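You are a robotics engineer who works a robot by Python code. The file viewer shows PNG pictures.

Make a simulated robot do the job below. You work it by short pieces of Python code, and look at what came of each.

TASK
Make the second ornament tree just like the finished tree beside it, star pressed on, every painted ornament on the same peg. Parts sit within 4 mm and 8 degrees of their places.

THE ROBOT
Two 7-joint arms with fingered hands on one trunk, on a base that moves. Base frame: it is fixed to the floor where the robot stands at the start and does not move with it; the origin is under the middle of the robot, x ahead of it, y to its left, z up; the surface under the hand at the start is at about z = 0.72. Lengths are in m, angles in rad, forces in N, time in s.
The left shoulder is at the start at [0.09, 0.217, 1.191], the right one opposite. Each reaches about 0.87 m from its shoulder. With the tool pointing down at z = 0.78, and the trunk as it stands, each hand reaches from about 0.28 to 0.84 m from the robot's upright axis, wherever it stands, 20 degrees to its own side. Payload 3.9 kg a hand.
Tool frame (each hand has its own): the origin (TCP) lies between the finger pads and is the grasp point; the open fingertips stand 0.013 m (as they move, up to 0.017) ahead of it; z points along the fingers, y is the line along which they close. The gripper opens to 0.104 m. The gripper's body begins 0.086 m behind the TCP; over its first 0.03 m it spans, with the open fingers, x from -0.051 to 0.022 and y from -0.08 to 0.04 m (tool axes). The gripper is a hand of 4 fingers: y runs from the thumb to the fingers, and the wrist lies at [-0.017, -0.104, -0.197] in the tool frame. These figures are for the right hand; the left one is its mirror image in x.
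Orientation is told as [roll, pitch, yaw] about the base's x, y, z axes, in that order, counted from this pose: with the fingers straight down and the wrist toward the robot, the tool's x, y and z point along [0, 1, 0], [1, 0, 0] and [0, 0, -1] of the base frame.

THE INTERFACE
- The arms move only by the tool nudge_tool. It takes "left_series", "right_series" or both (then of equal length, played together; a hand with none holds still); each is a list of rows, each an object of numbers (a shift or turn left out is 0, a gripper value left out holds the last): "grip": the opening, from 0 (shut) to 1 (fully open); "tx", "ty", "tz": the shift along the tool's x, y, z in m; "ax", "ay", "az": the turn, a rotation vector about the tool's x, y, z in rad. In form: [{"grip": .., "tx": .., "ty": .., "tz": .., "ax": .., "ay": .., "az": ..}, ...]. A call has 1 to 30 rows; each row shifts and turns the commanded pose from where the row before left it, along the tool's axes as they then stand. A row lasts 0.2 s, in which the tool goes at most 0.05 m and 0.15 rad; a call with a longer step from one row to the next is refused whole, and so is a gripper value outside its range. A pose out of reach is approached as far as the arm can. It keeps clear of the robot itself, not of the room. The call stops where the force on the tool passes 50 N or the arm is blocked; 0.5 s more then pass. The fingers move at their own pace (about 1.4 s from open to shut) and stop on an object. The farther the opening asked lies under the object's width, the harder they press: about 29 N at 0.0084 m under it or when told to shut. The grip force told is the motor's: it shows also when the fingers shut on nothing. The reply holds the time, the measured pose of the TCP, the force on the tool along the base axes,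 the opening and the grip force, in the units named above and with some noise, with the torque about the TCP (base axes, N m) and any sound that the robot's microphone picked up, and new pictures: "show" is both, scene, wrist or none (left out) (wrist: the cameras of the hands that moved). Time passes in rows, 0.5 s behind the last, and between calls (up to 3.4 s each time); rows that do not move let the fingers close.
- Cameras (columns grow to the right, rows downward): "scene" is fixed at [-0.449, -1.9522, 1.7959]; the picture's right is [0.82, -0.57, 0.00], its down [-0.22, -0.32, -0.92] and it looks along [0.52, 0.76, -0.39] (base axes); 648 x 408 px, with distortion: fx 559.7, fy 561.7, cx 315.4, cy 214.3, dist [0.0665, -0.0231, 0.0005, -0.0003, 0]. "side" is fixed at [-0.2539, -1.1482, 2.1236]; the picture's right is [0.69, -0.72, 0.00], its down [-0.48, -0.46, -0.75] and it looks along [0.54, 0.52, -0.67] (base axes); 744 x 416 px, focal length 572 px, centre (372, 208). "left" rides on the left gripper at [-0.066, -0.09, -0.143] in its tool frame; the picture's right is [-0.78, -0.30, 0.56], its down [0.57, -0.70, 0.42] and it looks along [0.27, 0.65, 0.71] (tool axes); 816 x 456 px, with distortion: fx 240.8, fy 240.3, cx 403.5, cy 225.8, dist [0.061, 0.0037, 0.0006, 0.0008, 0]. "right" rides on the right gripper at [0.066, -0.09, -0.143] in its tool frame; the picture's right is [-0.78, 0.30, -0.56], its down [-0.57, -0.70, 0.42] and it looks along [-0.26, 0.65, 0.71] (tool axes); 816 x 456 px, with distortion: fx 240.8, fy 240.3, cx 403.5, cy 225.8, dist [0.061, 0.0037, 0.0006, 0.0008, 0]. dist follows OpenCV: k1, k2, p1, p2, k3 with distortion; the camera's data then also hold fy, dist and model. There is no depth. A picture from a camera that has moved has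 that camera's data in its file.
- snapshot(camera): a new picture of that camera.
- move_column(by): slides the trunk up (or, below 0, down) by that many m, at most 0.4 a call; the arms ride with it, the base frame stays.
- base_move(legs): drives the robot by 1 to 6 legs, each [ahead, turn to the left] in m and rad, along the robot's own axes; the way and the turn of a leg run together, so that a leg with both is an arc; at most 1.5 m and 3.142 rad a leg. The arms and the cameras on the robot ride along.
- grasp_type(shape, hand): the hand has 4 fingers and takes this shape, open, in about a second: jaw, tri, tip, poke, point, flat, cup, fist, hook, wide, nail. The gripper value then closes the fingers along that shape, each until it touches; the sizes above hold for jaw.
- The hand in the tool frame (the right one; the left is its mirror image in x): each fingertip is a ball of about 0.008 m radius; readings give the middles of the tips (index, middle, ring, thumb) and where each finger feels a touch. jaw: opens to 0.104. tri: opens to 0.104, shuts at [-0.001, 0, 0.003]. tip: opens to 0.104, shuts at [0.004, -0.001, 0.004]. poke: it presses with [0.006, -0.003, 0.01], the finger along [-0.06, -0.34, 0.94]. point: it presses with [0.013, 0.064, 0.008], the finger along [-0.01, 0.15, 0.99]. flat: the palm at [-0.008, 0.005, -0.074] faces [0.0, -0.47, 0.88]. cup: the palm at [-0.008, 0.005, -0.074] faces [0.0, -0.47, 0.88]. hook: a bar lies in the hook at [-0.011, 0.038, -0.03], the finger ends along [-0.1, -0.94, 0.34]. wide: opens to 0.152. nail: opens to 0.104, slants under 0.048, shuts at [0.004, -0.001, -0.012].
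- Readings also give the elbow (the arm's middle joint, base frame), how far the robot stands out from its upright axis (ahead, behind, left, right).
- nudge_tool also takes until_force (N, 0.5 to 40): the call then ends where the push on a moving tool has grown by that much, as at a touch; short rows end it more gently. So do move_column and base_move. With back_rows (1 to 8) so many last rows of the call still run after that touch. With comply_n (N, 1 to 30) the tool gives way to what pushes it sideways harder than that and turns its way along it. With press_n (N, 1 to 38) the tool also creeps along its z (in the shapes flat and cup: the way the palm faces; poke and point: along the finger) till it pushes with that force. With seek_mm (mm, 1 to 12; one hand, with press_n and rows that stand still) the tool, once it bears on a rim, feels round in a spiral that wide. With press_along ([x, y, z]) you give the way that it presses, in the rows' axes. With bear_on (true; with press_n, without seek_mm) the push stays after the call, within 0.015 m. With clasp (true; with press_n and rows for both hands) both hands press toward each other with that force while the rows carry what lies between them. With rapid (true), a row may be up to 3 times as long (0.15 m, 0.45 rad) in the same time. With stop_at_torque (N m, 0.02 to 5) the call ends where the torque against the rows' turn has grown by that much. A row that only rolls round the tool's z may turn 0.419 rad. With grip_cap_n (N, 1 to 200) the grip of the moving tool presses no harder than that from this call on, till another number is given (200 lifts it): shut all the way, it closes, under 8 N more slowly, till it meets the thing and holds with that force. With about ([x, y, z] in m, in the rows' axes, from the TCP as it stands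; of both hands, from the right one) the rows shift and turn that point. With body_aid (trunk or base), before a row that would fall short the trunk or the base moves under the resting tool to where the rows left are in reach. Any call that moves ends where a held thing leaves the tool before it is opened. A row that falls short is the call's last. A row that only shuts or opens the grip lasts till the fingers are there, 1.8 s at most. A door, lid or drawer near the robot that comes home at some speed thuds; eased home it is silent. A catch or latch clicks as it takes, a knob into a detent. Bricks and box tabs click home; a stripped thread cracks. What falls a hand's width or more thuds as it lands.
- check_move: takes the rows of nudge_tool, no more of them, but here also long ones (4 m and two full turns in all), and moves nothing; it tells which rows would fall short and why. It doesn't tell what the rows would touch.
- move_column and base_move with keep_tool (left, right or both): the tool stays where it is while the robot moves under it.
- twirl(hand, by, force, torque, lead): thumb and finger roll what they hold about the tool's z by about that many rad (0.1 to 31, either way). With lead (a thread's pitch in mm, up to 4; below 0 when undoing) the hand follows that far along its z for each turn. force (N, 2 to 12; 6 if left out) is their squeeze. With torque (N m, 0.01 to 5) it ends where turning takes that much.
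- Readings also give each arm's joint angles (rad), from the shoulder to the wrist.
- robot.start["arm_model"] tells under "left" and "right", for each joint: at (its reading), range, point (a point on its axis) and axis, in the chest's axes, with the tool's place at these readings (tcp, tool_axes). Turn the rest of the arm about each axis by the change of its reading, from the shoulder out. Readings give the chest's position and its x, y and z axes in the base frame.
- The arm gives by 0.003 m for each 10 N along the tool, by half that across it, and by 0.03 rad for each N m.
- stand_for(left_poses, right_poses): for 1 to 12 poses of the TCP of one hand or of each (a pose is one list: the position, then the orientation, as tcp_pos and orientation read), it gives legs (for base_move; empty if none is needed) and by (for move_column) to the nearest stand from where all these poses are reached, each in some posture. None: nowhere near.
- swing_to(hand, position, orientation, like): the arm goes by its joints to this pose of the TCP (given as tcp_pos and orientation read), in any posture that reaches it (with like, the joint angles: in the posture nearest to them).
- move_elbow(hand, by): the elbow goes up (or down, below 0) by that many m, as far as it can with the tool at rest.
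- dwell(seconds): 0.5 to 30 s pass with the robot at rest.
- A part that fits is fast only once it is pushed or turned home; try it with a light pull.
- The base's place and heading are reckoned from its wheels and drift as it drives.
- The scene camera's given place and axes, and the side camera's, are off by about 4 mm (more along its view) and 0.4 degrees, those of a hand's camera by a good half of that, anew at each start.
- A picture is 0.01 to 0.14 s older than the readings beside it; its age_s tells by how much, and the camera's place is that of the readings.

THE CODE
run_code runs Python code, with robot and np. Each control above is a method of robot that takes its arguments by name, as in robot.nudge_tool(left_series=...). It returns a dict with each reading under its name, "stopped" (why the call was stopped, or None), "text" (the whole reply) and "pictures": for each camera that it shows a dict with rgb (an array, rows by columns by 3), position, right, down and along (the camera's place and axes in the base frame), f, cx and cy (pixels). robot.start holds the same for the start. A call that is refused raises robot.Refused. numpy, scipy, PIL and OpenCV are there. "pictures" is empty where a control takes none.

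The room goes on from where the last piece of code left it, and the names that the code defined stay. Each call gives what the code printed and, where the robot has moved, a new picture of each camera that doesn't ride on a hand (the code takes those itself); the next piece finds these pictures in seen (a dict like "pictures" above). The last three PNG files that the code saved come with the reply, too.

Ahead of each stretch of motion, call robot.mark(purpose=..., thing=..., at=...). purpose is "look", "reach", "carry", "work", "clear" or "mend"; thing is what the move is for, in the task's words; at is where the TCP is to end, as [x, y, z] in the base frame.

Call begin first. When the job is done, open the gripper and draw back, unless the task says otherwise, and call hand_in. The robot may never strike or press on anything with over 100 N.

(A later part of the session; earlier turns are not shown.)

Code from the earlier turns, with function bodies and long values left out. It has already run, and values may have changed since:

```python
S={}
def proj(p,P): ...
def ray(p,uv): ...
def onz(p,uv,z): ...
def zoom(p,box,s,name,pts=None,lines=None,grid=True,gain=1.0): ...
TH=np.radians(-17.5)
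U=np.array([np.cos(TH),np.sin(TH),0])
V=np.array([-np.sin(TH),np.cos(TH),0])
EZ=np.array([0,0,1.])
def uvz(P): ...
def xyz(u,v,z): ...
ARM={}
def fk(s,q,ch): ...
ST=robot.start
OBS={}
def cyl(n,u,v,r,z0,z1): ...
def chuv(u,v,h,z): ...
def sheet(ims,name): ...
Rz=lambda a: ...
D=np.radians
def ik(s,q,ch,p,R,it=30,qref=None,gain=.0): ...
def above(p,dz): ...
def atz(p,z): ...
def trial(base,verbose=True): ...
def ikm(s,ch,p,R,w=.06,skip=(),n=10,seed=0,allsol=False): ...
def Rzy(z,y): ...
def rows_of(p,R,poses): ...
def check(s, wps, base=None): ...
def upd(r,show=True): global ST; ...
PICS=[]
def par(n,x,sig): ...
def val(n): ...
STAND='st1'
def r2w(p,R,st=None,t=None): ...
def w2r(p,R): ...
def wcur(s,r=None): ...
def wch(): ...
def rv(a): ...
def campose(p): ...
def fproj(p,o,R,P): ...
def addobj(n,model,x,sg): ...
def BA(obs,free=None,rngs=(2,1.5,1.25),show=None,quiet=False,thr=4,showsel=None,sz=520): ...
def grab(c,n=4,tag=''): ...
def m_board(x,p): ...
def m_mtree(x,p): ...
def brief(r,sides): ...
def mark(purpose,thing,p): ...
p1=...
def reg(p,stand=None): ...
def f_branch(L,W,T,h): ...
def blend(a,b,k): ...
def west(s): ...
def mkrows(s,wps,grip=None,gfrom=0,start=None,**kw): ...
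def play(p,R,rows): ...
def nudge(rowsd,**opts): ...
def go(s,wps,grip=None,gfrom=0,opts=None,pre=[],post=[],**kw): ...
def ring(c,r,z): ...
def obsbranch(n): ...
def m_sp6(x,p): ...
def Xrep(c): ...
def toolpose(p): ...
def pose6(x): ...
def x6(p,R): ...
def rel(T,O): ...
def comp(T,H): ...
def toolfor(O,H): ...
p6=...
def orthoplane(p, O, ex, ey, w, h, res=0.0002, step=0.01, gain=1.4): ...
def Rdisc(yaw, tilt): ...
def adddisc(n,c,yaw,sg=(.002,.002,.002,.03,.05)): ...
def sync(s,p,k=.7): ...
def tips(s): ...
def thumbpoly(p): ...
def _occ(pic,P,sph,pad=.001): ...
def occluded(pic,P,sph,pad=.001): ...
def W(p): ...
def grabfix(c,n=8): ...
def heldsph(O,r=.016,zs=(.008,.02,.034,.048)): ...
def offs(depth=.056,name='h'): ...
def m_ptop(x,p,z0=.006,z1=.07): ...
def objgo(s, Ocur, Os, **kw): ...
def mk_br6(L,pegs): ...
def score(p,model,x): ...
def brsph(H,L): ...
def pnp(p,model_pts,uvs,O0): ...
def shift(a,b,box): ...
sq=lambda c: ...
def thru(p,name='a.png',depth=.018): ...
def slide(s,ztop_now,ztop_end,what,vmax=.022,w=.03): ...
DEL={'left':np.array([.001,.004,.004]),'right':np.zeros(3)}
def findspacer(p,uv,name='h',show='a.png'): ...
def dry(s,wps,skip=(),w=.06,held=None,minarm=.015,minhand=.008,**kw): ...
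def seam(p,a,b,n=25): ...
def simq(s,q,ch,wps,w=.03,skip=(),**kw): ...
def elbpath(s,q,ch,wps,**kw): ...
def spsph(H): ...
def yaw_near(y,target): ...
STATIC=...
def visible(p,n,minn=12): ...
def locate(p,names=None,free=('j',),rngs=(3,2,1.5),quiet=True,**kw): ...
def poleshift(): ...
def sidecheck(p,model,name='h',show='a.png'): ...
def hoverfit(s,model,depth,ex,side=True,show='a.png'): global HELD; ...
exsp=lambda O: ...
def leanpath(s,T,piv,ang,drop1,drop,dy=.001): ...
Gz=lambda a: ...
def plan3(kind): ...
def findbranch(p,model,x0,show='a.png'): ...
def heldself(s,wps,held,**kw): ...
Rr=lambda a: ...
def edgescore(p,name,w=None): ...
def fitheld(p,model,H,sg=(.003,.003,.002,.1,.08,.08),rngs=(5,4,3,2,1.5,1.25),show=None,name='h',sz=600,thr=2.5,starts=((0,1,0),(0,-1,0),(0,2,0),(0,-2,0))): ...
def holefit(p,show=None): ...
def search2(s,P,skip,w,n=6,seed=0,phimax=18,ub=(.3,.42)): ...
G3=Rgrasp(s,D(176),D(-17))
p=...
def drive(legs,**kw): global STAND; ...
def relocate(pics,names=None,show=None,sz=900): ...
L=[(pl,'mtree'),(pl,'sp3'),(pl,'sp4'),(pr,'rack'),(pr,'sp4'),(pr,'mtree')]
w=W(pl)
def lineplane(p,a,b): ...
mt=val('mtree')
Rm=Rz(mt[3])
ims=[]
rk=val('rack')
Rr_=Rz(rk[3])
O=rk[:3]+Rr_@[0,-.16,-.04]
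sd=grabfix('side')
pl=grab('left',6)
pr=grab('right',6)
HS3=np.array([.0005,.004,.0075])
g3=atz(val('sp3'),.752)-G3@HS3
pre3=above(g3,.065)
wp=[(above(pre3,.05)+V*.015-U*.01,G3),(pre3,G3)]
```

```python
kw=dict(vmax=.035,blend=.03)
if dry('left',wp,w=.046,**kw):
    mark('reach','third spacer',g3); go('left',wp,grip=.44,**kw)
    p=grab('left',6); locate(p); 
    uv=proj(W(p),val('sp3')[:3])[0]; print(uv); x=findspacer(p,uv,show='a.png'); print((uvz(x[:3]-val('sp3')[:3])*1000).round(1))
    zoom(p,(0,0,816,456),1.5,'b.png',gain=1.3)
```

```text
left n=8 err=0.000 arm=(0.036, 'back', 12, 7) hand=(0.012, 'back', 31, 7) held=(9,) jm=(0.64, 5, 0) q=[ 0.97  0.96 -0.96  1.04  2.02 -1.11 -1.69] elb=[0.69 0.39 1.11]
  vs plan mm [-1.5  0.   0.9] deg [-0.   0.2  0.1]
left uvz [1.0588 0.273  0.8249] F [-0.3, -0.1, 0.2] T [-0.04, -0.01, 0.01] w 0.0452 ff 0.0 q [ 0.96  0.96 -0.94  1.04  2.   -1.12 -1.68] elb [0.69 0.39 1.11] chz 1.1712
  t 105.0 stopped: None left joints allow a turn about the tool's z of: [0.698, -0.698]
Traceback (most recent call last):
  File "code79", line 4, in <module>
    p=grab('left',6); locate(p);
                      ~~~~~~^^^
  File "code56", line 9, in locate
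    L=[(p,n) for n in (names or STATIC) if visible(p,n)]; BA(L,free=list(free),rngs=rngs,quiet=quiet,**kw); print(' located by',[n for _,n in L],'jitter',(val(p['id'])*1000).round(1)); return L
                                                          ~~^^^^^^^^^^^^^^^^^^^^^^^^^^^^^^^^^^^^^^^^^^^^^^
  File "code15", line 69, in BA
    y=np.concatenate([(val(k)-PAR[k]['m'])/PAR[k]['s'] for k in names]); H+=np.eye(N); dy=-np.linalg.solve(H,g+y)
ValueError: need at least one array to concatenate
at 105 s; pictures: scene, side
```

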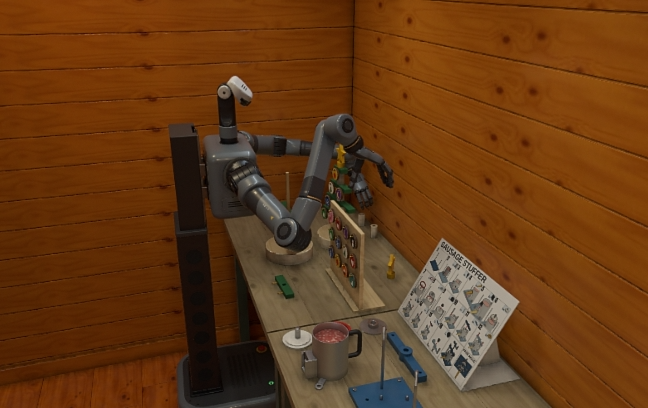

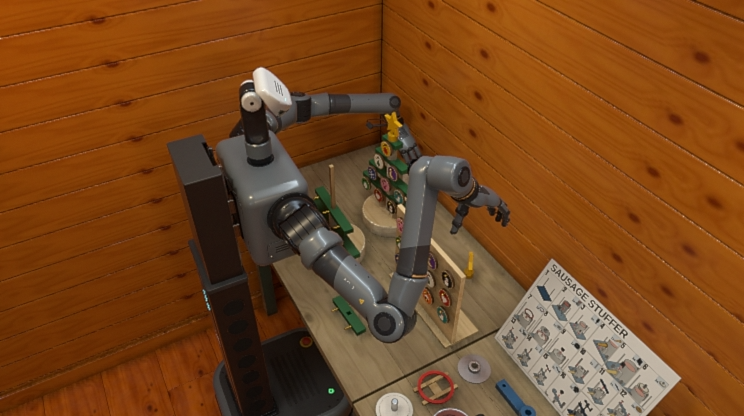

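```python
uv=proj(W(p),val('sp3')[:3])[0]; print(uv); x=findspacer(p,uv,show='a.png'); print((uvz(x[:3]-val('sp3')[:3])*1000).round(1))
zoom(p,(0,0,816,456),1.5,'b.png',gain=1.3); print(uvz(toolpose(p)[0]),uvz(west('left')[0]))
```

```text
[449.0419 277.6408]
spacer [1.0611 0.2681 0.7734] hole yaw (table) -7.5 res 0.09
[-1.7 -0.7  1.9]
[1.0614 0.2745 0.8248] [1.0598 0.2729 0.8243]
at 105 s; pictures: a.png, b.png
```

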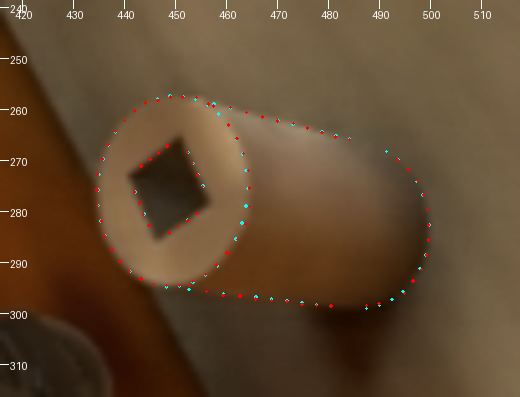

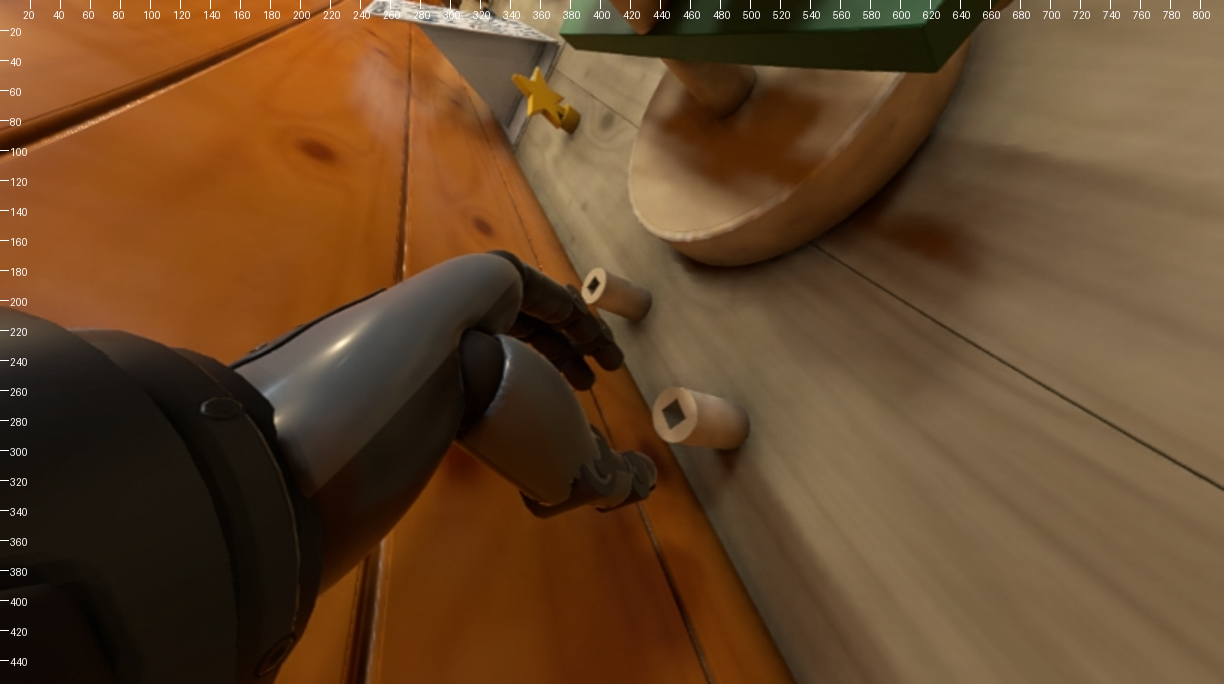

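```python
Tp=toolpose(p); tgt=x[:3]-EZ*.0195-Tp[1]@HS3; d=tgt-Tp[0]; print((uvz(d)*1000).round(1))
Tw=west('left'); g=Tw[0]+d
wp=[(above(g,.03),Tw[1]),(g,Tw[1])]
Osp=pose6(x.copy())
if dry('left',wp,skip=('sp3',),w=.046,vmax=.02,blend=.01,minhand=.006):
    mark('reach','third spacer',g); r=go('left',wp,vmax=.02,blend=.01,opts=dict(until_force=4))
    p2=grab('left',6); zoom(p2,(300,130,600,400),3.5,'a.png',gain=1.5)
    addobj('h',m_sp6,x6(*Osp),[.002,.002,.002,.05,.002,.002]); BA([(p2,'h')],free=['h'],rngs=(4,3,2,1.5),quiet=True,thr=3,show='b.png')
    H=rel(toolpose(p2),pose6(val('h'))); print('axis point in tool mm',((H[0]-H[1][:,2]*.0195)*1000).round(1))
```

```text
[ -2.7  -2.2 -63.9]
 left n=5 err=0.000 arm=(0.037, 'back', 12, 0) hand=(0.014, 'back', 31, 0) held=(9,) jm=(0.83, 4, 4) q=[ 0.92  0.82 -0.95  0.86  1.99 -1.09 -1.81] elb=[0.69 0.36 1.08]
  vs plan mm [1.5 0.7 0.6] deg [-0.   0.1  0.1]
left uvz [1.0586 0.2714 0.7611] F [-0.5, -0.1, -0.5] T [0.02, 0.0, 0.04] w 0.0452 ff 0.1 q [ 0.94  0.84 -0.98  0.87  2.02 -1.08 -1.81] elb [0.69 0.36 1.08] chz 1.1677
  t 107.9 stopped: None left joints allow a turn about the tool's z of: [0.349, -0.698]
axis point in tool mm [-0.2  3.4  6.9]
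at 108 s; pictures: scene, side, a.png, b.png
```

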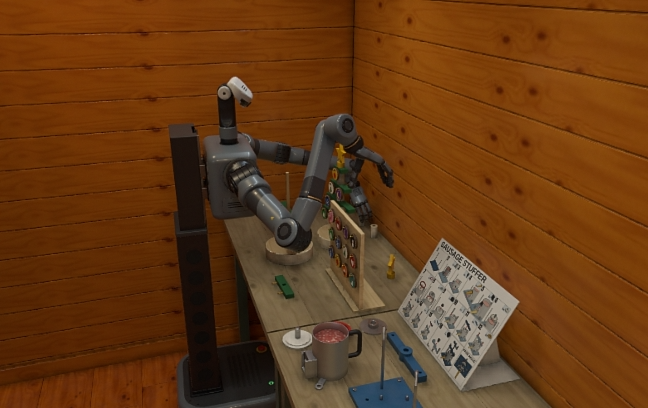

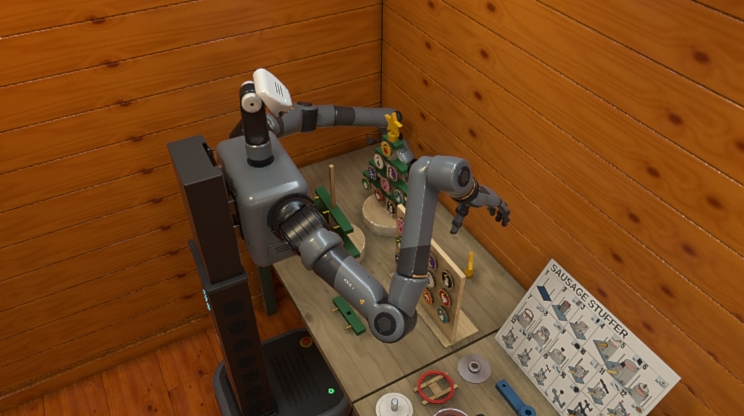

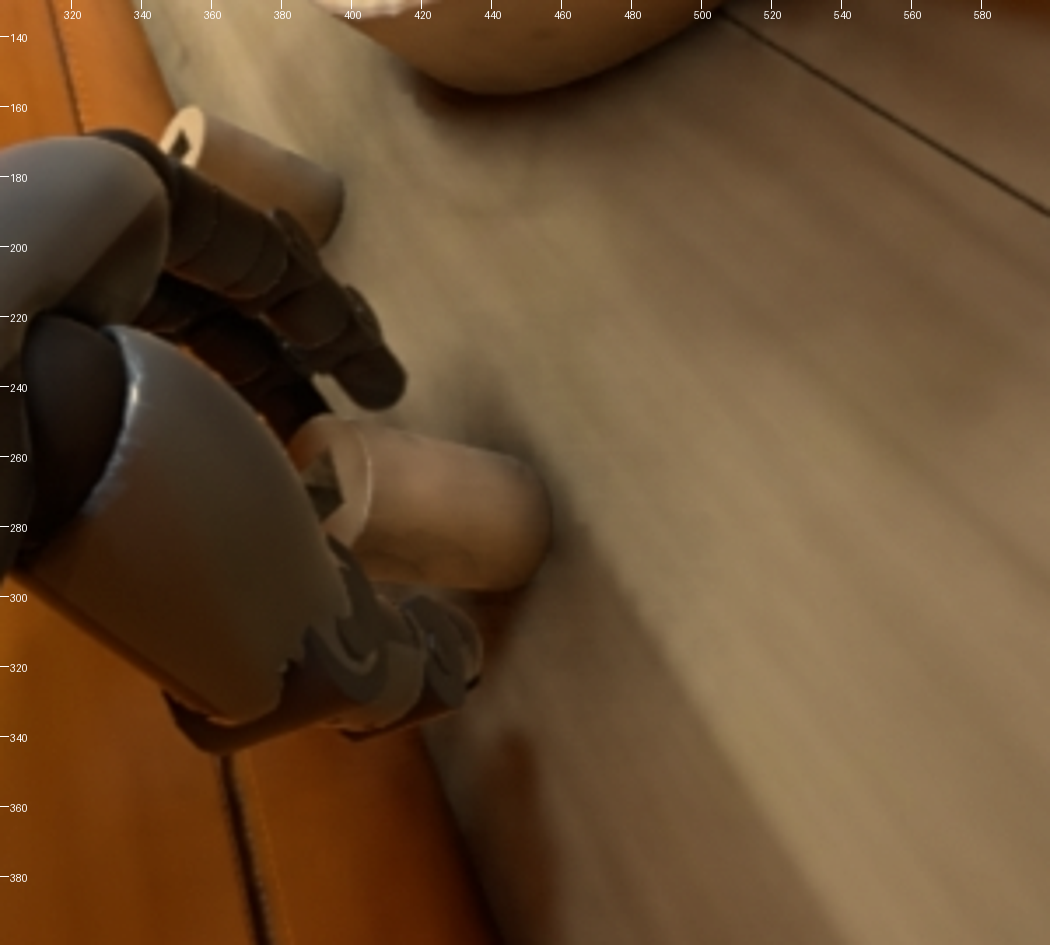

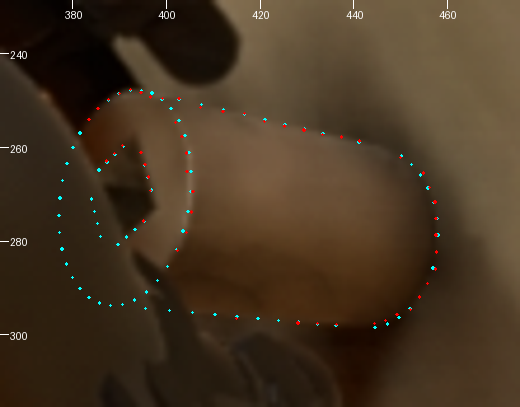

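```python
r=nudge({'left':[{'grip':.205},{},{}]},grip_cap_n=8); tips('left')
p3=grab('left',6); HELD=fitheld(p3,m_sp6,H,show='a.png'); print('axis point in tool mm',((HELD[0]-HELD[1][:,2]*.0195)*1000).round(1))
```

```text
vs plan mm [-0.6  1.3 -0.1] deg [0.1 0.  0. ]
left uvz [1.057  0.2723 0.7606] F [0.1, -0.1, 0.2] T [0.02, 0.03, 0.03] w 0.0249 ff 6.2 q [ 0.94  0.84 -0.98  0.87  2.02 -1.08 -1.81] elb [0.69 0.36 1.08] chz 1.1677
  t 109.8 stopped: None left_mean force: [-0.17, -0.45, 0.04] left_touch: [[-0.0068, 0.0161, 0.005], [0.0084, 0.0145, 0.0029], -, [0.0008, -0.0152, 0.0029]] right_mean force: [0.14, 0.14, -0.11] left joints allow a turn about the tool's z of: [0.349, -0.698]
  tips [[-0.0093, 0.0207, 0.004], [0.0104, 0.0212, 0.0037], [0.0306, 0.0168, -0.0003], [-0.0002, -0.0212, 0.003]] ['left_touch: [[-0.0068, 0.0161, 0.005], [0.0084, 0.0145, 0.0029], None, [0.0008, -0.0152, 0.0029]]']
 held: yaw,tilts deg [-28.4  -1.   -2.2] pos [ 1.0924 -0.0641  0.7758] in tool mm [  5.7   4.  -12.3] score 0.46
axis point in tool mm [0.8 4.1 6.6]
at 110 s; pictures: scene, side, a.png
```

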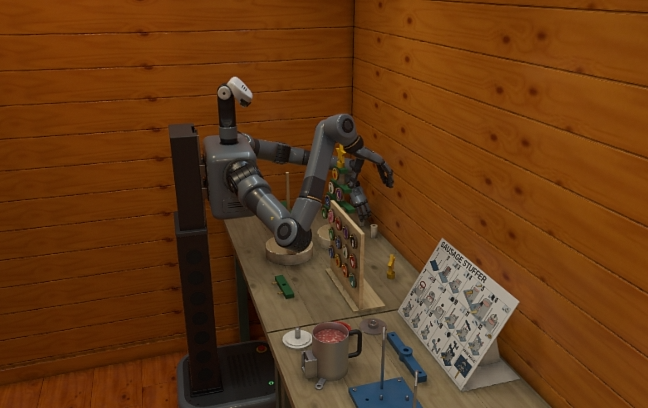

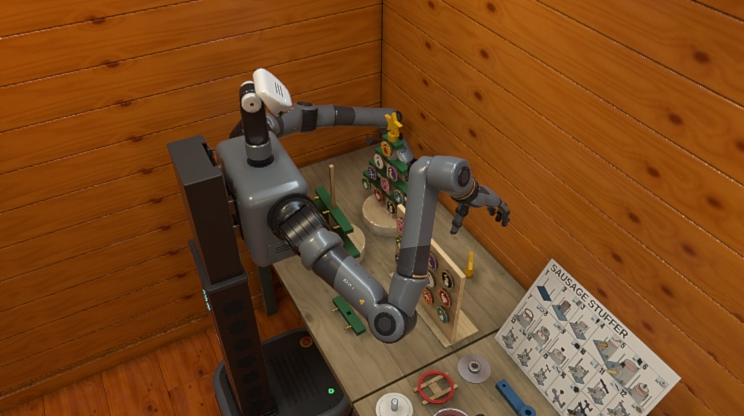

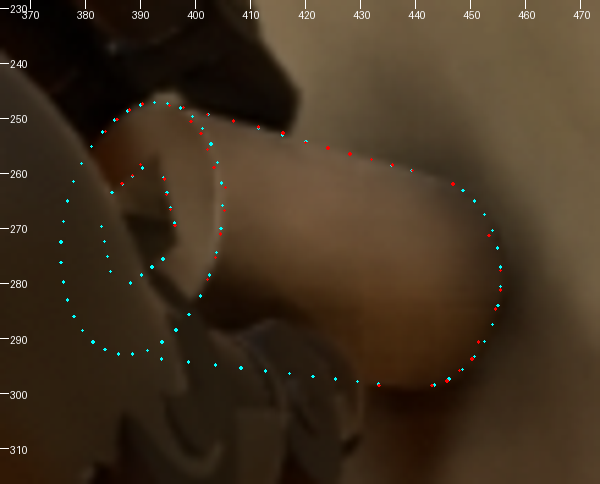

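```python
HELD=rel(toolpose(p3),pose6(x6(pose6(val('h'))[0],Rz(x[3]))))
print(HELD)
Tw=west('left'); ride=(xyz(.96,.335,1.04),Tw[1])
wl=[(above(Tw[0],.06)-U*.004,Tw[1]),(above(Tw[0],.13)+V*.02-U*.025,Tw[1]),ride]
dry('left',wl,skip=('sp3',),w=.03,held=spsph(HELD),vmax=.035,blend=.03)
rows,poses=mkrows('left',wl,vmax=.035,blend=.03)
q=np.array(ST['left_joint angles']); ch=wch()
for pp,R in poses: q,e,F=ik('left',q,ch,pp,R)
qr=q.copy()
c0=uvz(ch[0])
for ub in (.14,.17,.2):
  for k in (0,1):
    ch2=chuv(ub,c0[1]+(ub-c0[0])*np.tan(D(-2)),D(-2),c0[2]); F=fk('left',qr,ch2)
    yaw=val('pole')[3]+k*np.pi/2
    Oh=(atz(val('pole'),1.081+.056+.012),Rz(yaw)); Th=toolfor(Oh,HELD)
    Ti=(above(Th[0],-.045),Th[1])
    lp=leanpath('left',Ti,[.0005,0,.0075],D(-51),.05,1.081+.056+.012-.045-.9696)
    xi=-uvz(Th[1][:,0]); print('ub',ub,'psi',np.degrees(np.arctan2(xi[1],xi[0])).round(0))
    simq('left',qr,ch2,[(F[0],F[1]),(above(Th[0],.01)+V*.06,Th[1]),Th,Ti]+lp,skip=('pole','stack','sp3'))
```

```text
(array([ 0.0057,  0.004 , -0.0123]), array([[ 0.9547,  0.059 ,  0.2918],
       [ 0.0619, -0.9981, -0.0009],
       [ 0.2912,  0.0189, -0.9565]]))
 left n=11 err=0.000 arm=(0.033, 'lwall', 5, 10) hand=(0.017, 'back', 31, 0) held=(0.039, 'back', 0, 0) jm=(0.58, 5, 10) q=[ 1.    1.57 -0.81  1.6   2.28 -1.29 -1.46] elb=[0.58 0.48 1.22]
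ub 0.14 psi -178.0
 left n=18 err=0.000 arm=(0.023, 'lwall', 5, 1) hand=(0.017, 't3', 31, 17) held=(9,) self=0.147 jm=(0.34, 4, 7) q=[ 1.2   0.88 -1.05  1.39  2.27 -1.5  -0.61] elb=[0.49 0.36 1.15]
ub 0.14 psi -88.0
 left n=25 err=0.000 arm=(0.018, 'lwall', 5, 2) hand=(0.013, 't3', 31, 24) held=(9,) self=0.142 jm=(0.04, 4, 21) q=[ 0.98  1.49 -1.33  2.39  0.54 -0.63  1.93] elb=[0.36 0.48 1.19]
ub 0.17 psi -178.0
 left n=19 err=0.000 arm=(0.022, 'lwall', 5, 2) hand=(0.017, 't3', 31, 18) held=(9,) self=0.154 jm=(0.24, 4, 7) q=[ 1.15  0.97 -1.03  1.56  2.28 -1.44 -0.56] elb=[0.5  0.39 1.15]
ub 0.17 psi -88.0
 left n=25 err=0.037 arm=(0.019, 'lwall', 5, 2) hand=(0.013, 't3', 31, 24) held=(9,) self=0.142 jm=(0.0, 4, 18) q=[ 0.88  1.55 -1.27  2.49  0.47 -0.66  1.96] elb=[0.37 0.49 1.19]
ub 0.2 psi -178.0
 left n=19 err=0.000 arm=(0.022, 'lwall', 5, 1) hand=(0.017, 't3', 31, 18) held=(9,) self=0.160 jm=(0.13, 4, 8) q=[ 1.1   1.05 -1.01  1.71  2.28 -1.38 -0.51] elb=[0.51 0.4  1.15]
ub 0.2 psi -88.0
 left n=25 err=0.100 arm=(0.011, 'lwall', 5, 22) hand=(0.018, 't3', 31, 24) held=(9,) self=0.122 jm=(0.0, 4, 9) q=[ 0.45  1.5  -0.86  2.51  0.49 -0.77  1.84] elb=[0.37 0.5  1.15]
at 110 s; pictures: scene, side
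```

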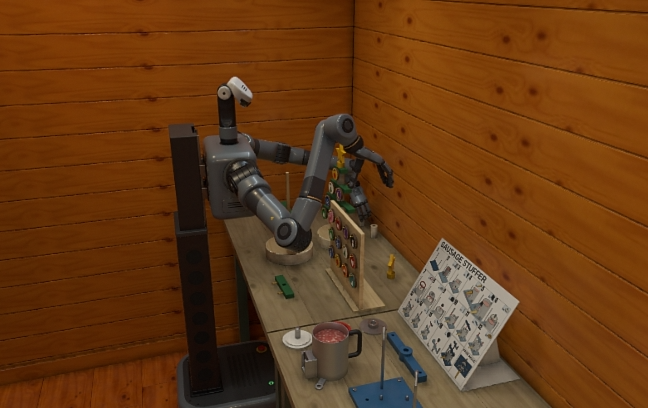

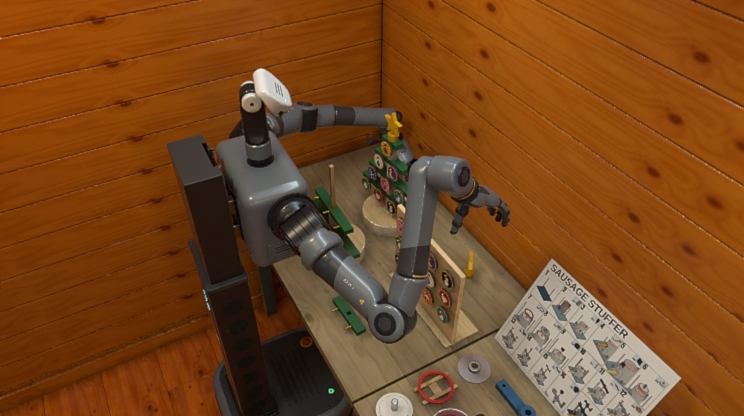

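```python
ride=(xyz(.96,.335,1.0),Tw[1])
wl=[(above(Tw[0],.05)-U*.004,Tw[1]),(above(Tw[0],.12)+V*.02-U*.025,Tw[1]),ride]
if dry('left',wl,skip=('sp3',),w=.03,held=spsph(HELD),vmax=.03,blend=.03):
    mark('carry','third spacer',ride[0]); go('left',wl,vmax=.03,blend=.03); tips('left')
    del OBS['sp3']
    p=grab('left',6); H2=fitheld(p,m_sp6,HELD,show='a.png'); print('axis point in tool mm',((H2[0]-H2[1][:,2]*.0195)*1000).round(1))
```

```text
left n=11 err=0.000 arm=(0.032, 'lwall', 5, 10) hand=(0.017, 'back', 31, 0) held=(0.039, 'back', 0, 0) jm=(0.59, 5, 10) q=[ 0.93  1.56 -0.83  1.61  2.27 -1.22 -1.5 ] elb=[0.58 0.48 1.21]
  vs plan mm [-0.9  0.1 -0.7] deg [0.1 0.  0. ]
left uvz [0.9591 0.3351 0.9993] F [-0.6, -0.5, -0.7] T [0.02, -0.01, 0.01] w 0.0259 ff 7.9 q [ 0.87  1.55 -0.77  1.62  2.24 -1.22 -1.49] elb [0.58 0.48 1.21] chz 1.1744
  t 112.5 stopped: None left_touch: [[-0.0068, 0.0158, 0.0049], [0.0085, 0.0146, 0.0031], -, [0.0007, -0.0148, 0.0027]] left joints allow a turn about the tool's z of: [2.094, -0.873]
  tips [[-0.0093, 0.0207, 0.004], [0.0108, 0.0196, 0.0049], [0.0306, 0.0168, -0.0003], [-0.0002, -0.0212, 0.003]] ['left_touch: [[-0.0068, 0.0158, 0.0049], [0.0085, 0.0146, 0.0031], None, [0.0007, -0.0148, 0.0027]]']
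 held: yaw,tilts deg [-27.7  -0.7  -1. ] pos [1.0169 0.0283 1.0155] in tool mm [  5.5   2.9 -13.8] score 0.59
axis point in tool mm [0.2 3.  5. ]
at 113 s; pictures: scene, side, a.png
```

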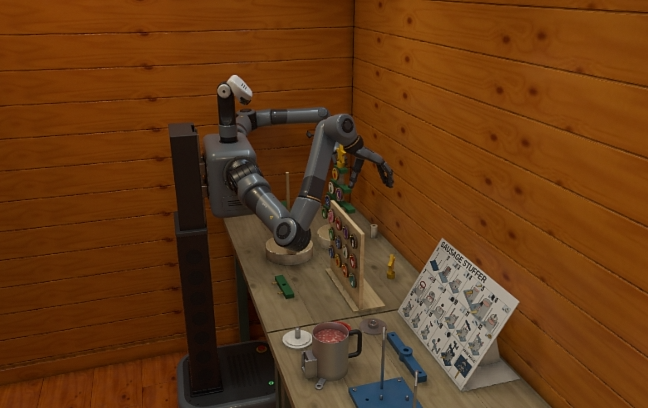

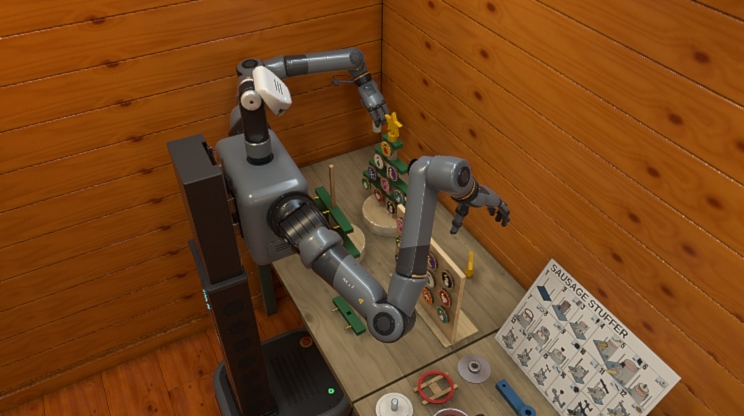

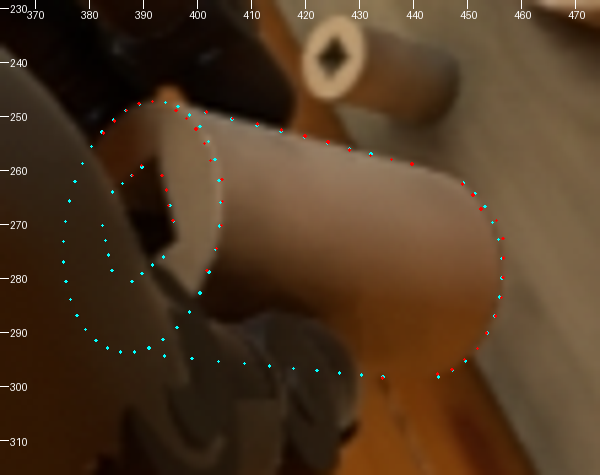

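```python
HELD=blend(HELD,H2,.5)
STARPICS=[pr,PICS[-4]]; print([ (q['cam'],q['id']) for q in PICS[-6:]])
mark('carry','third spacer',west('left')[0]-U*.235)
drive([[-.235,0]])
pl=grab('left',6); pr=grab('right',6)
L=relocate([pl,pr],show='a.png',sz=700); print([(q['cam'],n) for q,n in L]); print(uvz(wch()[0]))
```

```text
[('left', 'j46'), ('right', 'j47'), ('left', 'j48'), ('left', 'j49'), ('left', 'j50'), ('left', 'j51')]
left uvz [0.7244 0.3414 0.9993] F [-0.3, 0.7, 0.0] T [0.01, -0.01, 0.0] w 0.0259 ff 8.0 q [ 0.87  1.55 -0.77  1.63  2.25 -1.21 -1.5 ] elb [0.34 0.49 1.21] chz 1.1751
right uvz [ 0.5725 -0.4042  1.1844] F [0.0, -1.0, -0.3] T [0.0, 0.01, 0.0] w 0.1038 ff 0.1 q [ 0.38  1.11  0.51  2.24  1.27 -2.01  0.52] elb [ 0.29 -0.49  1.08] chz 1.1751
  t 114.7 stopped: None left_touch: [[-0.0077, 0.0162, 0.0044], [0.0084, 0.015, 0.0027], -, [0.0016, -0.015, 0.003]]
[0.131, -0.0464, -0.336]
st3 [ 0.0015  0.0004 -0.0077] sd [0.0005 0.0005 0.0006]
j52:rack:137:0.24 j52:m_bell:6:0.59 j52:m_heart:8:0.54 j52:b1:47:0.30 j52:b2:89:0.22 j52:t4:150:0.32 j53:rack:91:0.12 j53:mtree:11:0.24 j53:m_sock:26:0.47 j53:m_house:30:0.41 j53:m_snowman:28:0.35 j53:m_heart:30:0.33 j53:m_pig:14:0.15 j53:b2:76:0.28 j53:t4:46:0.22
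[('left', 'rack'), ('left', 'm_bell'), ('left', 'm_heart'), ('left', 'b1'), ('left', 'b2'), ('left', 't4'), ('right', 'rack'), ('right', 'mtree'), ('right', 'm_sock'), ('right', 'm_house'), ('right', 'm_snowman'), ('right', 'm_heart'), ('right', 'm_pig'), ('right', 'b2'), ('right', 't4')]
[0.1384 0.0009 1.1751]
at 115 s; pictures: scene, side, a.png
```

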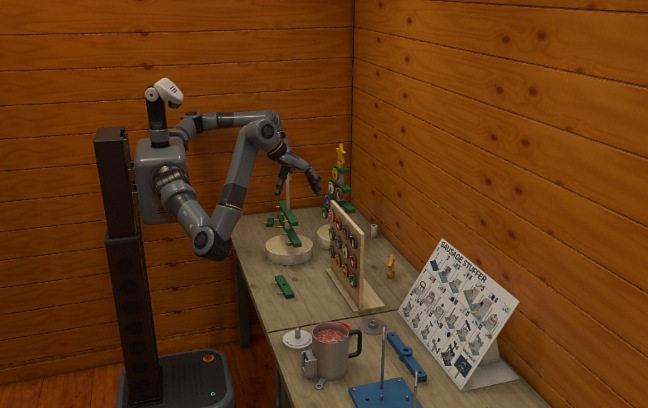

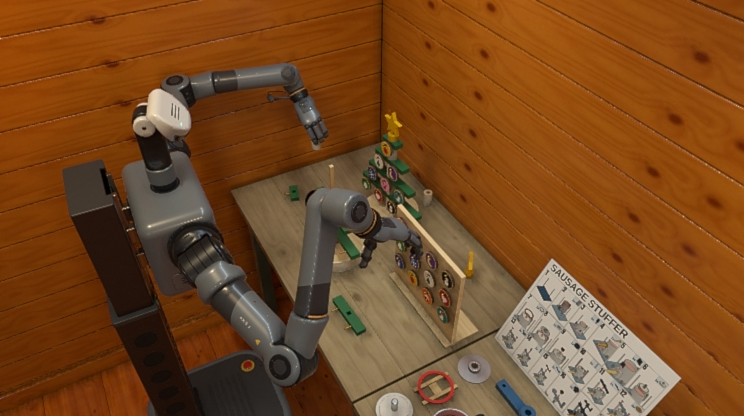

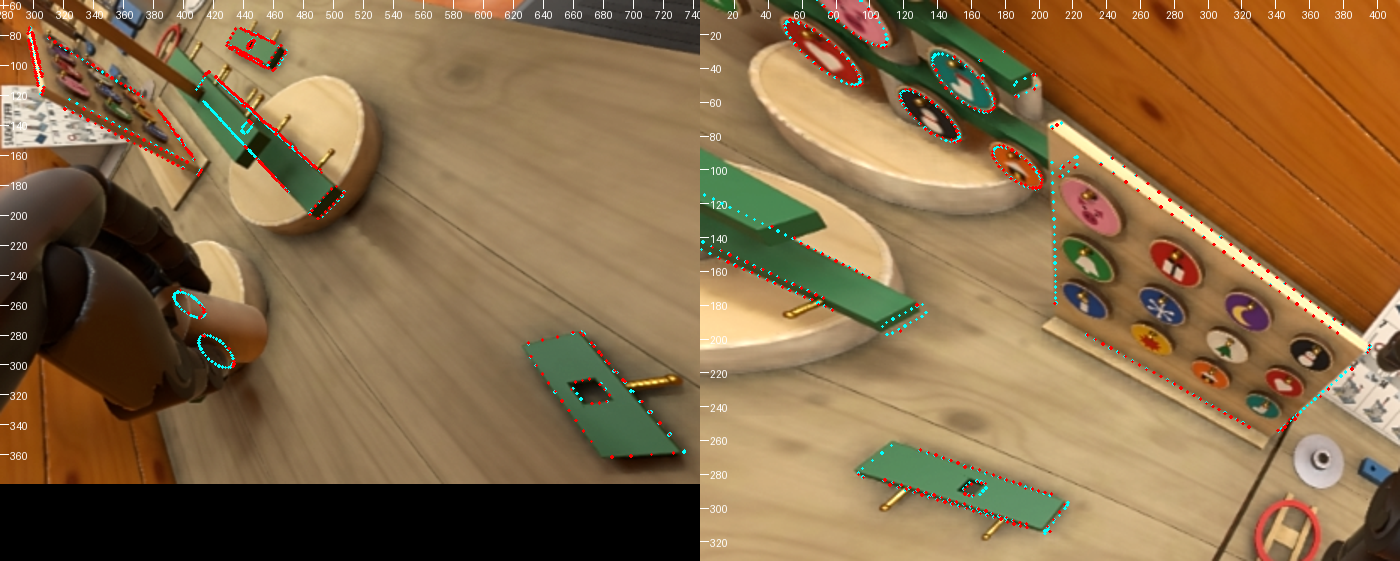

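```python
Ocur=comp(west('left'),HELD); yaw=yaw_near(val('pole')[3],x6(*Ocur)[3]) if False else val('pole')[3]+np.round((x6(*Ocur)[3]-val('pole')[3])/(np.pi/2))*np.pi/2
print(np.degrees(yaw),np.degrees(x6(*Ocur)[3:]))
Oh=(atz(val('pole'),val('pole')[2]+.056+.012),Rz(yaw)); Th=toolfor(Oh,HELD)
wp=[(above(Th[0],.012)+V*.07+U*.02,Th[1]),Th]
kw=dict(vmax=.04,blend=.04)
if dry('left',wp,w=.03,held=spsph(HELD),**kw):
    mark('carry','third spacer',Th[0]); go('left',wp,**kw)
    p=hoverfit('left',m_sp6,.056,exsp)
```

```text
-19.34589208316546 [-26.4284  -0.483   -0.8266]
 left n=10 err=0.000 arm=(0.021, 'lwall', 5, 0) hand=(0.039, 'pole', 7, 8) held=(0.008, 'pole', 2, 9) jm=(0.36, 4, 9) q=[ 1.29  1.35 -0.8   2.15  1.88 -1.12 -0.43] elb=[0.41 0.45 1.24]
  vs plan mm [0.5 0.2 1.4] deg [-0.3  0.2 -0.2]
left uvz [0.6584 0.0756 1.1366] F [0.2, -0.5, -0.5] T [0.0, 0.0, 0.01] w 0.0247 ff 7.7 q [ 1.29  1.35 -0.79  2.15  1.89 -1.12 -0.43] elb [0.41 0.45 1.24] chz 1.1746
  t 117.0 stopped: None left_touch: [[-0.0068, 0.0154, 0.005], [0.0087, 0.0153, 0.0036], -, [-0.0001, -0.0133, 0.0032]] left joints allow a turn about the tool's z of: [2.967, -2.967]
 located by ['rack', 'mtree', 'm_sun', 'm_moon', 'm_sock', 'm_house', 'm_snowman', 'm_heart', 'm_flake', 'm_pig', 'm_tree', 'b2', 't4', 'polel', 'ptop'] jitter [-0.  -2.2 -1.  -0.5 -0.4  1.7]
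 held: yaw,tilts deg [-17.1  -0.1  -2.4] pos [ 0.651  -0.1315  1.1505] in tool mm [  5.3   4.3 -12.4] score 0.75
 hole mouth - pole top, uvz mm [ 2.8 -1.  13.3] yaw diff 2.3 tilt [-0.1 -2.4]
 hole mouth - pole top, uvz mm [ 2.7 -0.9 13.5] yaw diff 2.8 tilt [-0.3 -2.4]
at 117 s; pictures: scene, side, a.png
```

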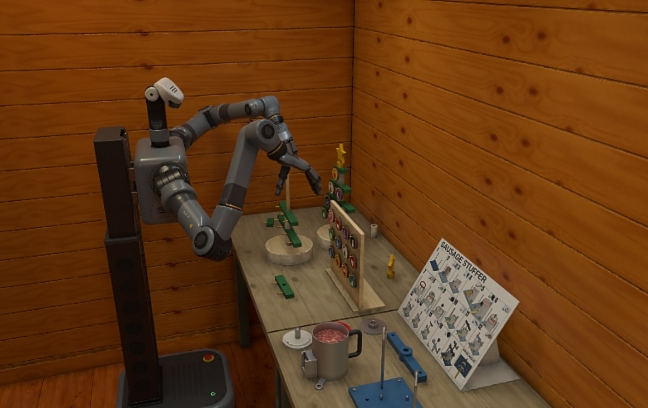

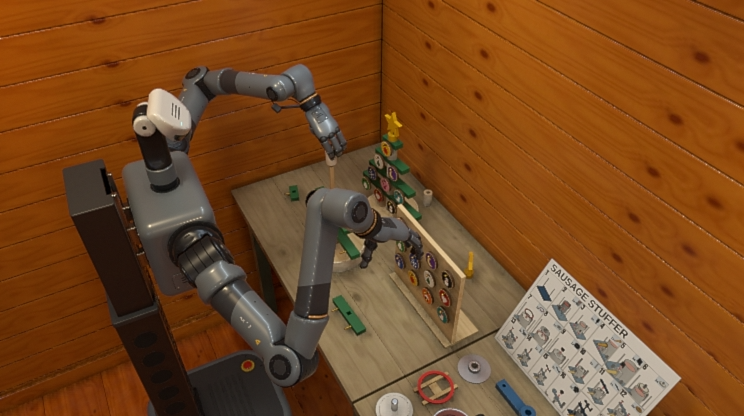

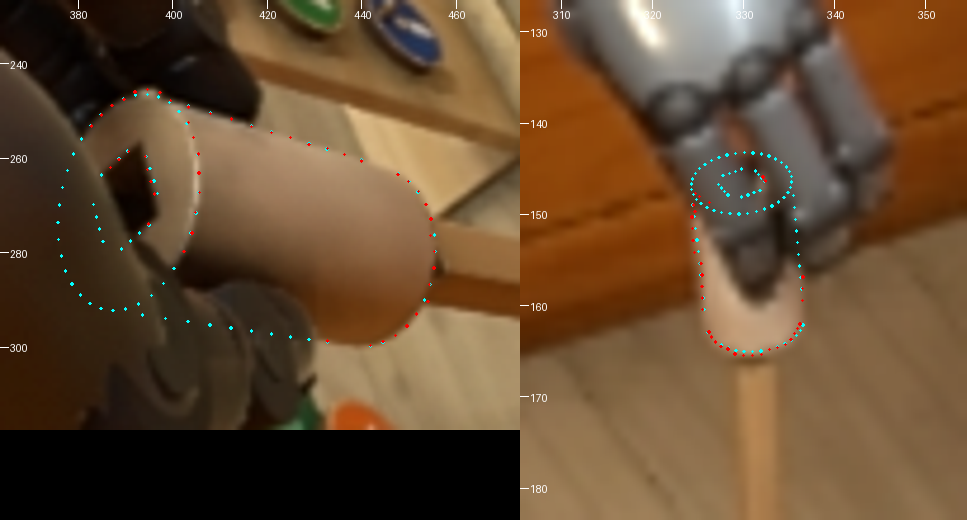

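```python
Ocur=pose6(val('h')); zt=val('pole')[2]
O=lambda h:(atz(val('pole'),zt+.056+h),Rz(yaw))
mark('carry','third spacer',toolfor(O(-.03),HELD)[0])
r=objgo('left',Ocur,[O(.007),O(.003),O(-.03)],vmax=.005,wmax=.03,blend=.002,opts=dict(until_force=3))
tips('left')
p=grab('left',6); Oc=comp(toolpose(p),HELD); p['extra']=[exsp(Oc)]; locate(p,STATIC); p['extra']=[]
H2=fitheld(p,m_sp6,HELD,rngs=(4,3,2,1.5,1.25),show='a.png'); offs(.056)
```

```text
vs plan mm [ 1.1  1.  -0.2] deg [ 0.2 -0.2 -0. ]
left uvz [0.6588 0.0771 1.0932] F [-0.8, -1.5, 1.2] T [-0.04, 0.02, 0.02] w 0.0247 ff 7.8 q [ 1.2   1.34 -0.82  2.15  1.88 -1.09 -0.51] elb [0.4  0.45 1.22] chz 1.1746
  t 119.8 stopped: None left_touch: [[-0.0068, 0.0159, 0.0042], [0.0079, 0.015, 0.0033], -, [-0.0002, -0.0152, 0.0022]] left joints allow a turn about the tool's z of: [2.793, -2.967]
  tips [[-0.0093, 0.0207, 0.004], [0.0108, 0.0196, 0.0049], [0.0306, 0.0168, -0.0003], [-0.0002, -0.0212, 0.003]] ['left_touch: [[-0.0068, 0.0159, 0.0042], [0.0079, 0.015, 0.0033], None, [-0.0002, -0.0152, 0.0022]]']
 located by ['rack', 'mtree', 'm_sun', 'm_moon', 'm_sock', 'm_house', 'm_snowman', 'm_heart', 'm_pig', 'm_tree', 'b2', 't4'] jitter [ 1.3 -0.4 -0.2  0.1 -2.6  2.9]
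 held: yaw,tilts deg [-19.5  -0.9  -0.8] pos [ 0.6514 -0.1291  1.1081] in tool mm [  5.1   4.  -12.7] score 0.69
 hole mouth - pole top, uvz mm [  1.2   0.2 -29.2] yaw diff -0.2 tilt [-0.9 -0.8]
at 120 s; pictures: scene, side, a.png
```

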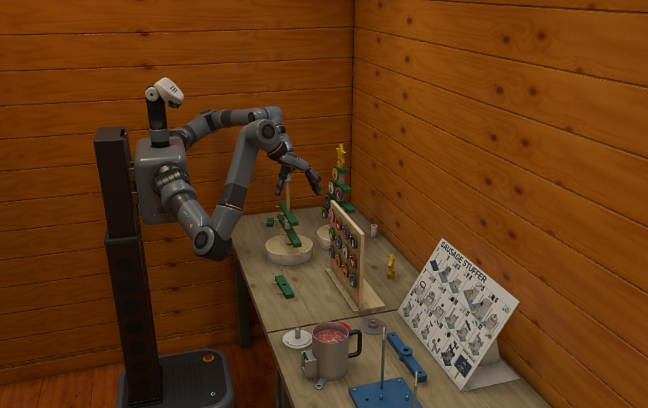

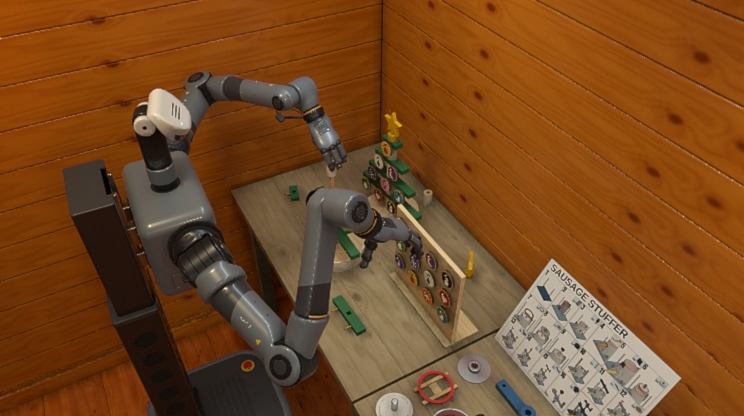

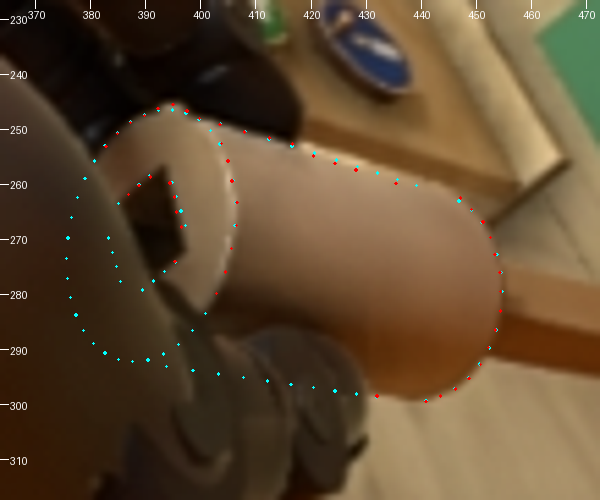

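```python
sync('left',p,.4); ztop=val('h')[2]; drop=ztop-.9696
lp=leanpath('left',west('left'),[.001,0,.0078],D(-49),.06,drop-.006,dy=.0005)
xi=-uvz(lp[-1][1][:,0]); print('phi end',np.degrees(np.arcsin(xi[2])).round(1),drop)
kw=dict(vmax=.022,wmax=.1,blend=.01)
if dry('left',lp,skip=('stack',),w=.03,minhand=-.005,**kw):
    mark('carry','third spacer',above(lp[-1][0],-.006)); z0=west('left')[0][2]; go('left',lp,**kw)
    tips('left')
    p1=west('left'); go('left',[(above(p1[0],-.010),p1[1])],n=4,ease=False,opts=dict(until_force=2.5))
    p=grab('left',6); zoom(p,(280,130,600,400),3.2,'a.png',gain=1.4)
```

```text
phi end 35.3 0.13850685259634798
 left n=14 err=0.000 arm=(0.032, 'mo3', 12, 13) hand=(0.006, 'pole', 44, 2) held=(9,) jm=(0.39, 6, 9) q=[ 1.17  0.85 -1.    1.35  2.25 -1.56 -0.61] elb=[0.49 0.36 1.14]
  vs plan mm [-0.  -0.1 -0.1] deg [ 0.1  0.  -0.1]
left uvz [0.6646 0.076  0.9608] F [-1.6, -1.0, 0.9] T [0.02, -0.05, 0.02] w 0.0254 ff 5.6 q [ 1.17  0.85 -1.    1.35  2.25 -1.56 -0.61] elb [0.49 0.36 1.14] chz 1.171
  t 122.9 stopped: None left_touch: [[-0.0087, 0.0166, 0.0033], [0.008, 0.014, 0.0067], -, [-0.001, -0.0141, 0.0025]] left joints allow a turn about the tool's z of: [0.698, -3.316]
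  tips [[-0.0096, 0.0213, 0.0042], [0.0108, 0.0196, 0.0049], [0.0306, 0.0168, -0.0003], [-0.0002, -0.0212, 0.003]] ['left_touch: [[-0.0087, 0.0166, 0.0033], [0.008, 0.014, 0.0067], None, [-0.001, -0.0141, 0.0025]]']
  vs plan mm [-0.7  1.   4.4] deg [ 0.  -0.1 -0. ]
left uvz [0.6639 0.077  0.9553] F [-0.4, 0.9, 1.9] T [0.0, 0.03, -0.01] w 0.024 ff 6.9 q [ 1.16  0.84 -1.    1.35  2.24 -1.56 -0.62] elb [0.49 0.35 1.14] chz 1.171
  t 124.3 stopped: stopped in row 4 (left hand): the force on the tool changed by as much as was asked; the commanded pose now lies on the row's line, as far along as the tool got left_touch: [[-0.0078, 0.0159, 0.0045], [0.0082, 0.0143, 0.0064], -, [-0.0009, -0.0148, 0.004]] left joints allow a turn about the tool's z of: [0.698, -3.316] stopped in row 4 (left hand): the force on the tool changed by as much as was asked; the commanded pose now lies on the row's line, as far along as the tool got
at 124 s; pictures: scene, side, a.png
```

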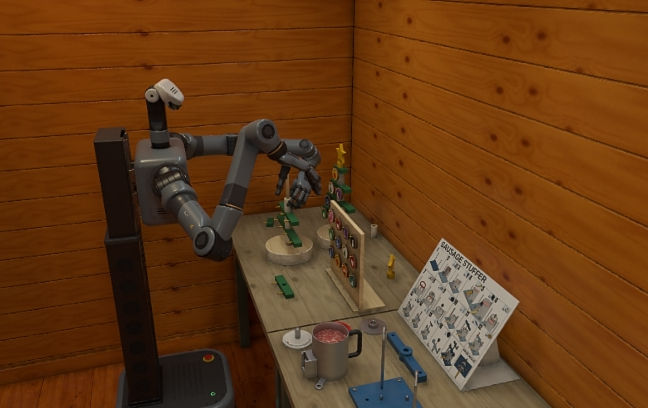

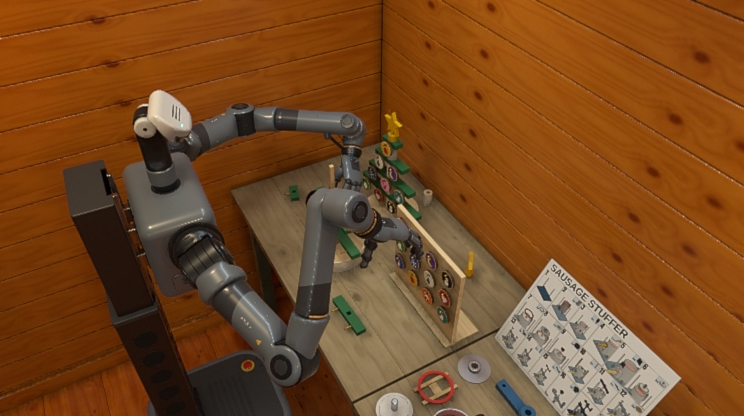

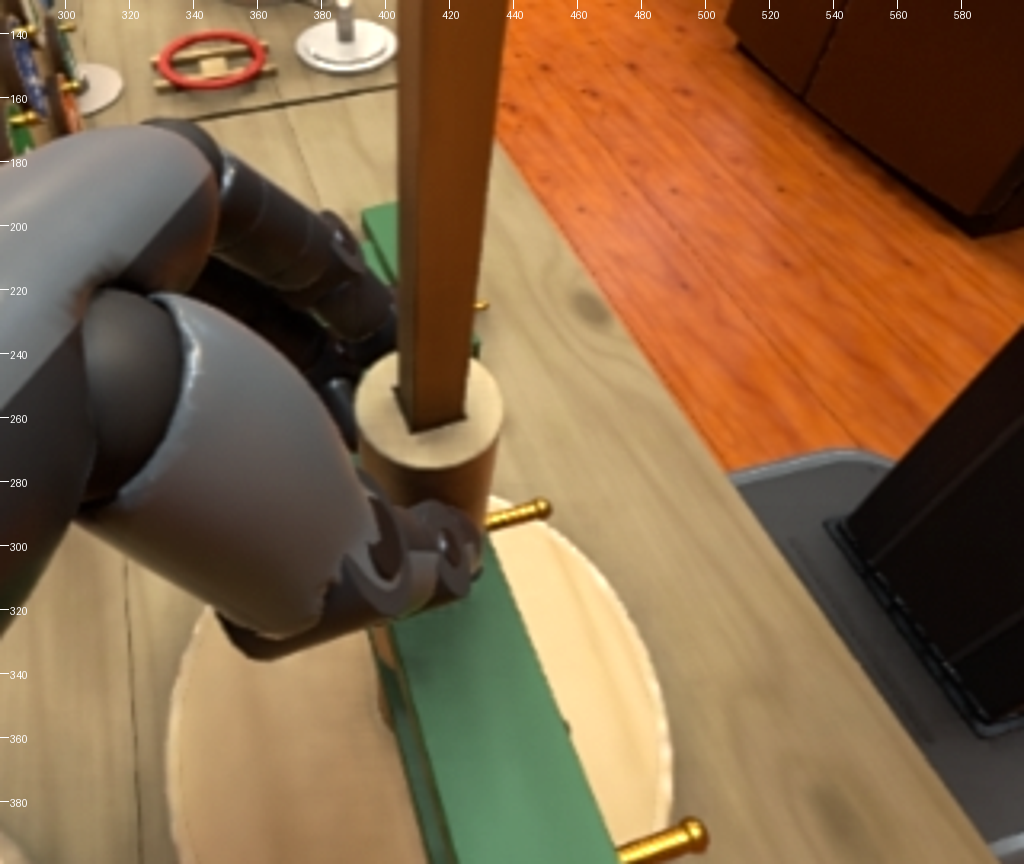

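```python
STACK=.9696; cyl('stack',.66,.072,.017,.767,.9696)
print(S.keys(), val('he_left'),val('he_right'))
opens=[(i,q['cam'],round(float(q['st'][q['cam']+'_width']),4),q['st'][q['cam']+'_shape']) for i,q in enumerate(PICS) if q['cam'] in ARM]
print(opens)
```

```text
dict_keys(['scene', 'side', 'left', 'right']) [-0.002   0.0002  0.0026  0.0031 -0.0055  0.0016] [ 0.003  -0.0001 -0.0012  0.0027  0.0024  0.0031]
[(0, 'left', 0.1036, 'jaw'), (1, 'right', 0.1037, 'jaw'), (2, 'left', 0.1036, 'jaw'), (3, 'right', 0.1038, 'jaw'), (4, 'left', 0.0618, 'tri'), (5, 'left', 0.0, 'tri'), (6, 'left', 0.0512, 'tri'), (7, 'left', 0.0222, 'tri'), (8, 'left', 0.0, 'tri'), (9, 'left', 0.0565, 'tri'), (10, 'left', 0.027, 'tri'), (11, 'left', 0.0263, 'tri'), (12, 'left', 0.0246, 'tri'), (13, 'left', 0.0256, 'tri'), (14, 'left', 0.026, 'tri'), (15, 'left', 0.0543, 'jaw'), (16, 'left', 0.0267, 'jaw'), (17, 'left', 0.025, 'jaw'), (18, 'left', 0.0214, 'jaw'), (19, 'left', 0.0214, 'jaw'), (20, 'left', 0.0206, 'jaw'), (21, 'left', 0.0536, 'jaw'), (22, 'left', 0.0259, 'jaw'), (23, 'left', 0.0243, 'jaw'), (24, 'left', 0.0237, 'jaw'), (25, 'left', 0.0239, 'jaw'), (26, 'left', 0.0246, 'jaw'), (27, 'left', 0.0544, 'jaw'), (28, 'left', 0.0207, 'jaw'), (29, 'left', 0.0201, 'jaw'), (30, 'left', 0.02, 'jaw'), (31, 'left', 0.0199, 'jaw'), (32, 'left', 0.0195, 'jaw'), (33, 'left', 0.0542, 'jaw'), (34, 'right', 0.1038, 'jaw'), (35, 'left', 0.0542, 'jaw'), (36, 'right', 0.1038, 'jaw'), (37, 'left', 0.0452, 'jaw'), (38, 'left', 0.0452, 'jaw'), (39, 'left', 0.0249, 'jaw'), (40, 'left', 0.0259, 'jaw'), (41, 'left', 0.0259, 'jaw'), (42, 'right', 0.1038, 'jaw'), (43, 'left', 0.0247, 'jaw'), (44, 'left', 0.0247, 'jaw'), (45, 'left', 0.024, 'jaw')]
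at 124 s; pictures: none, as the robot has not moved
```

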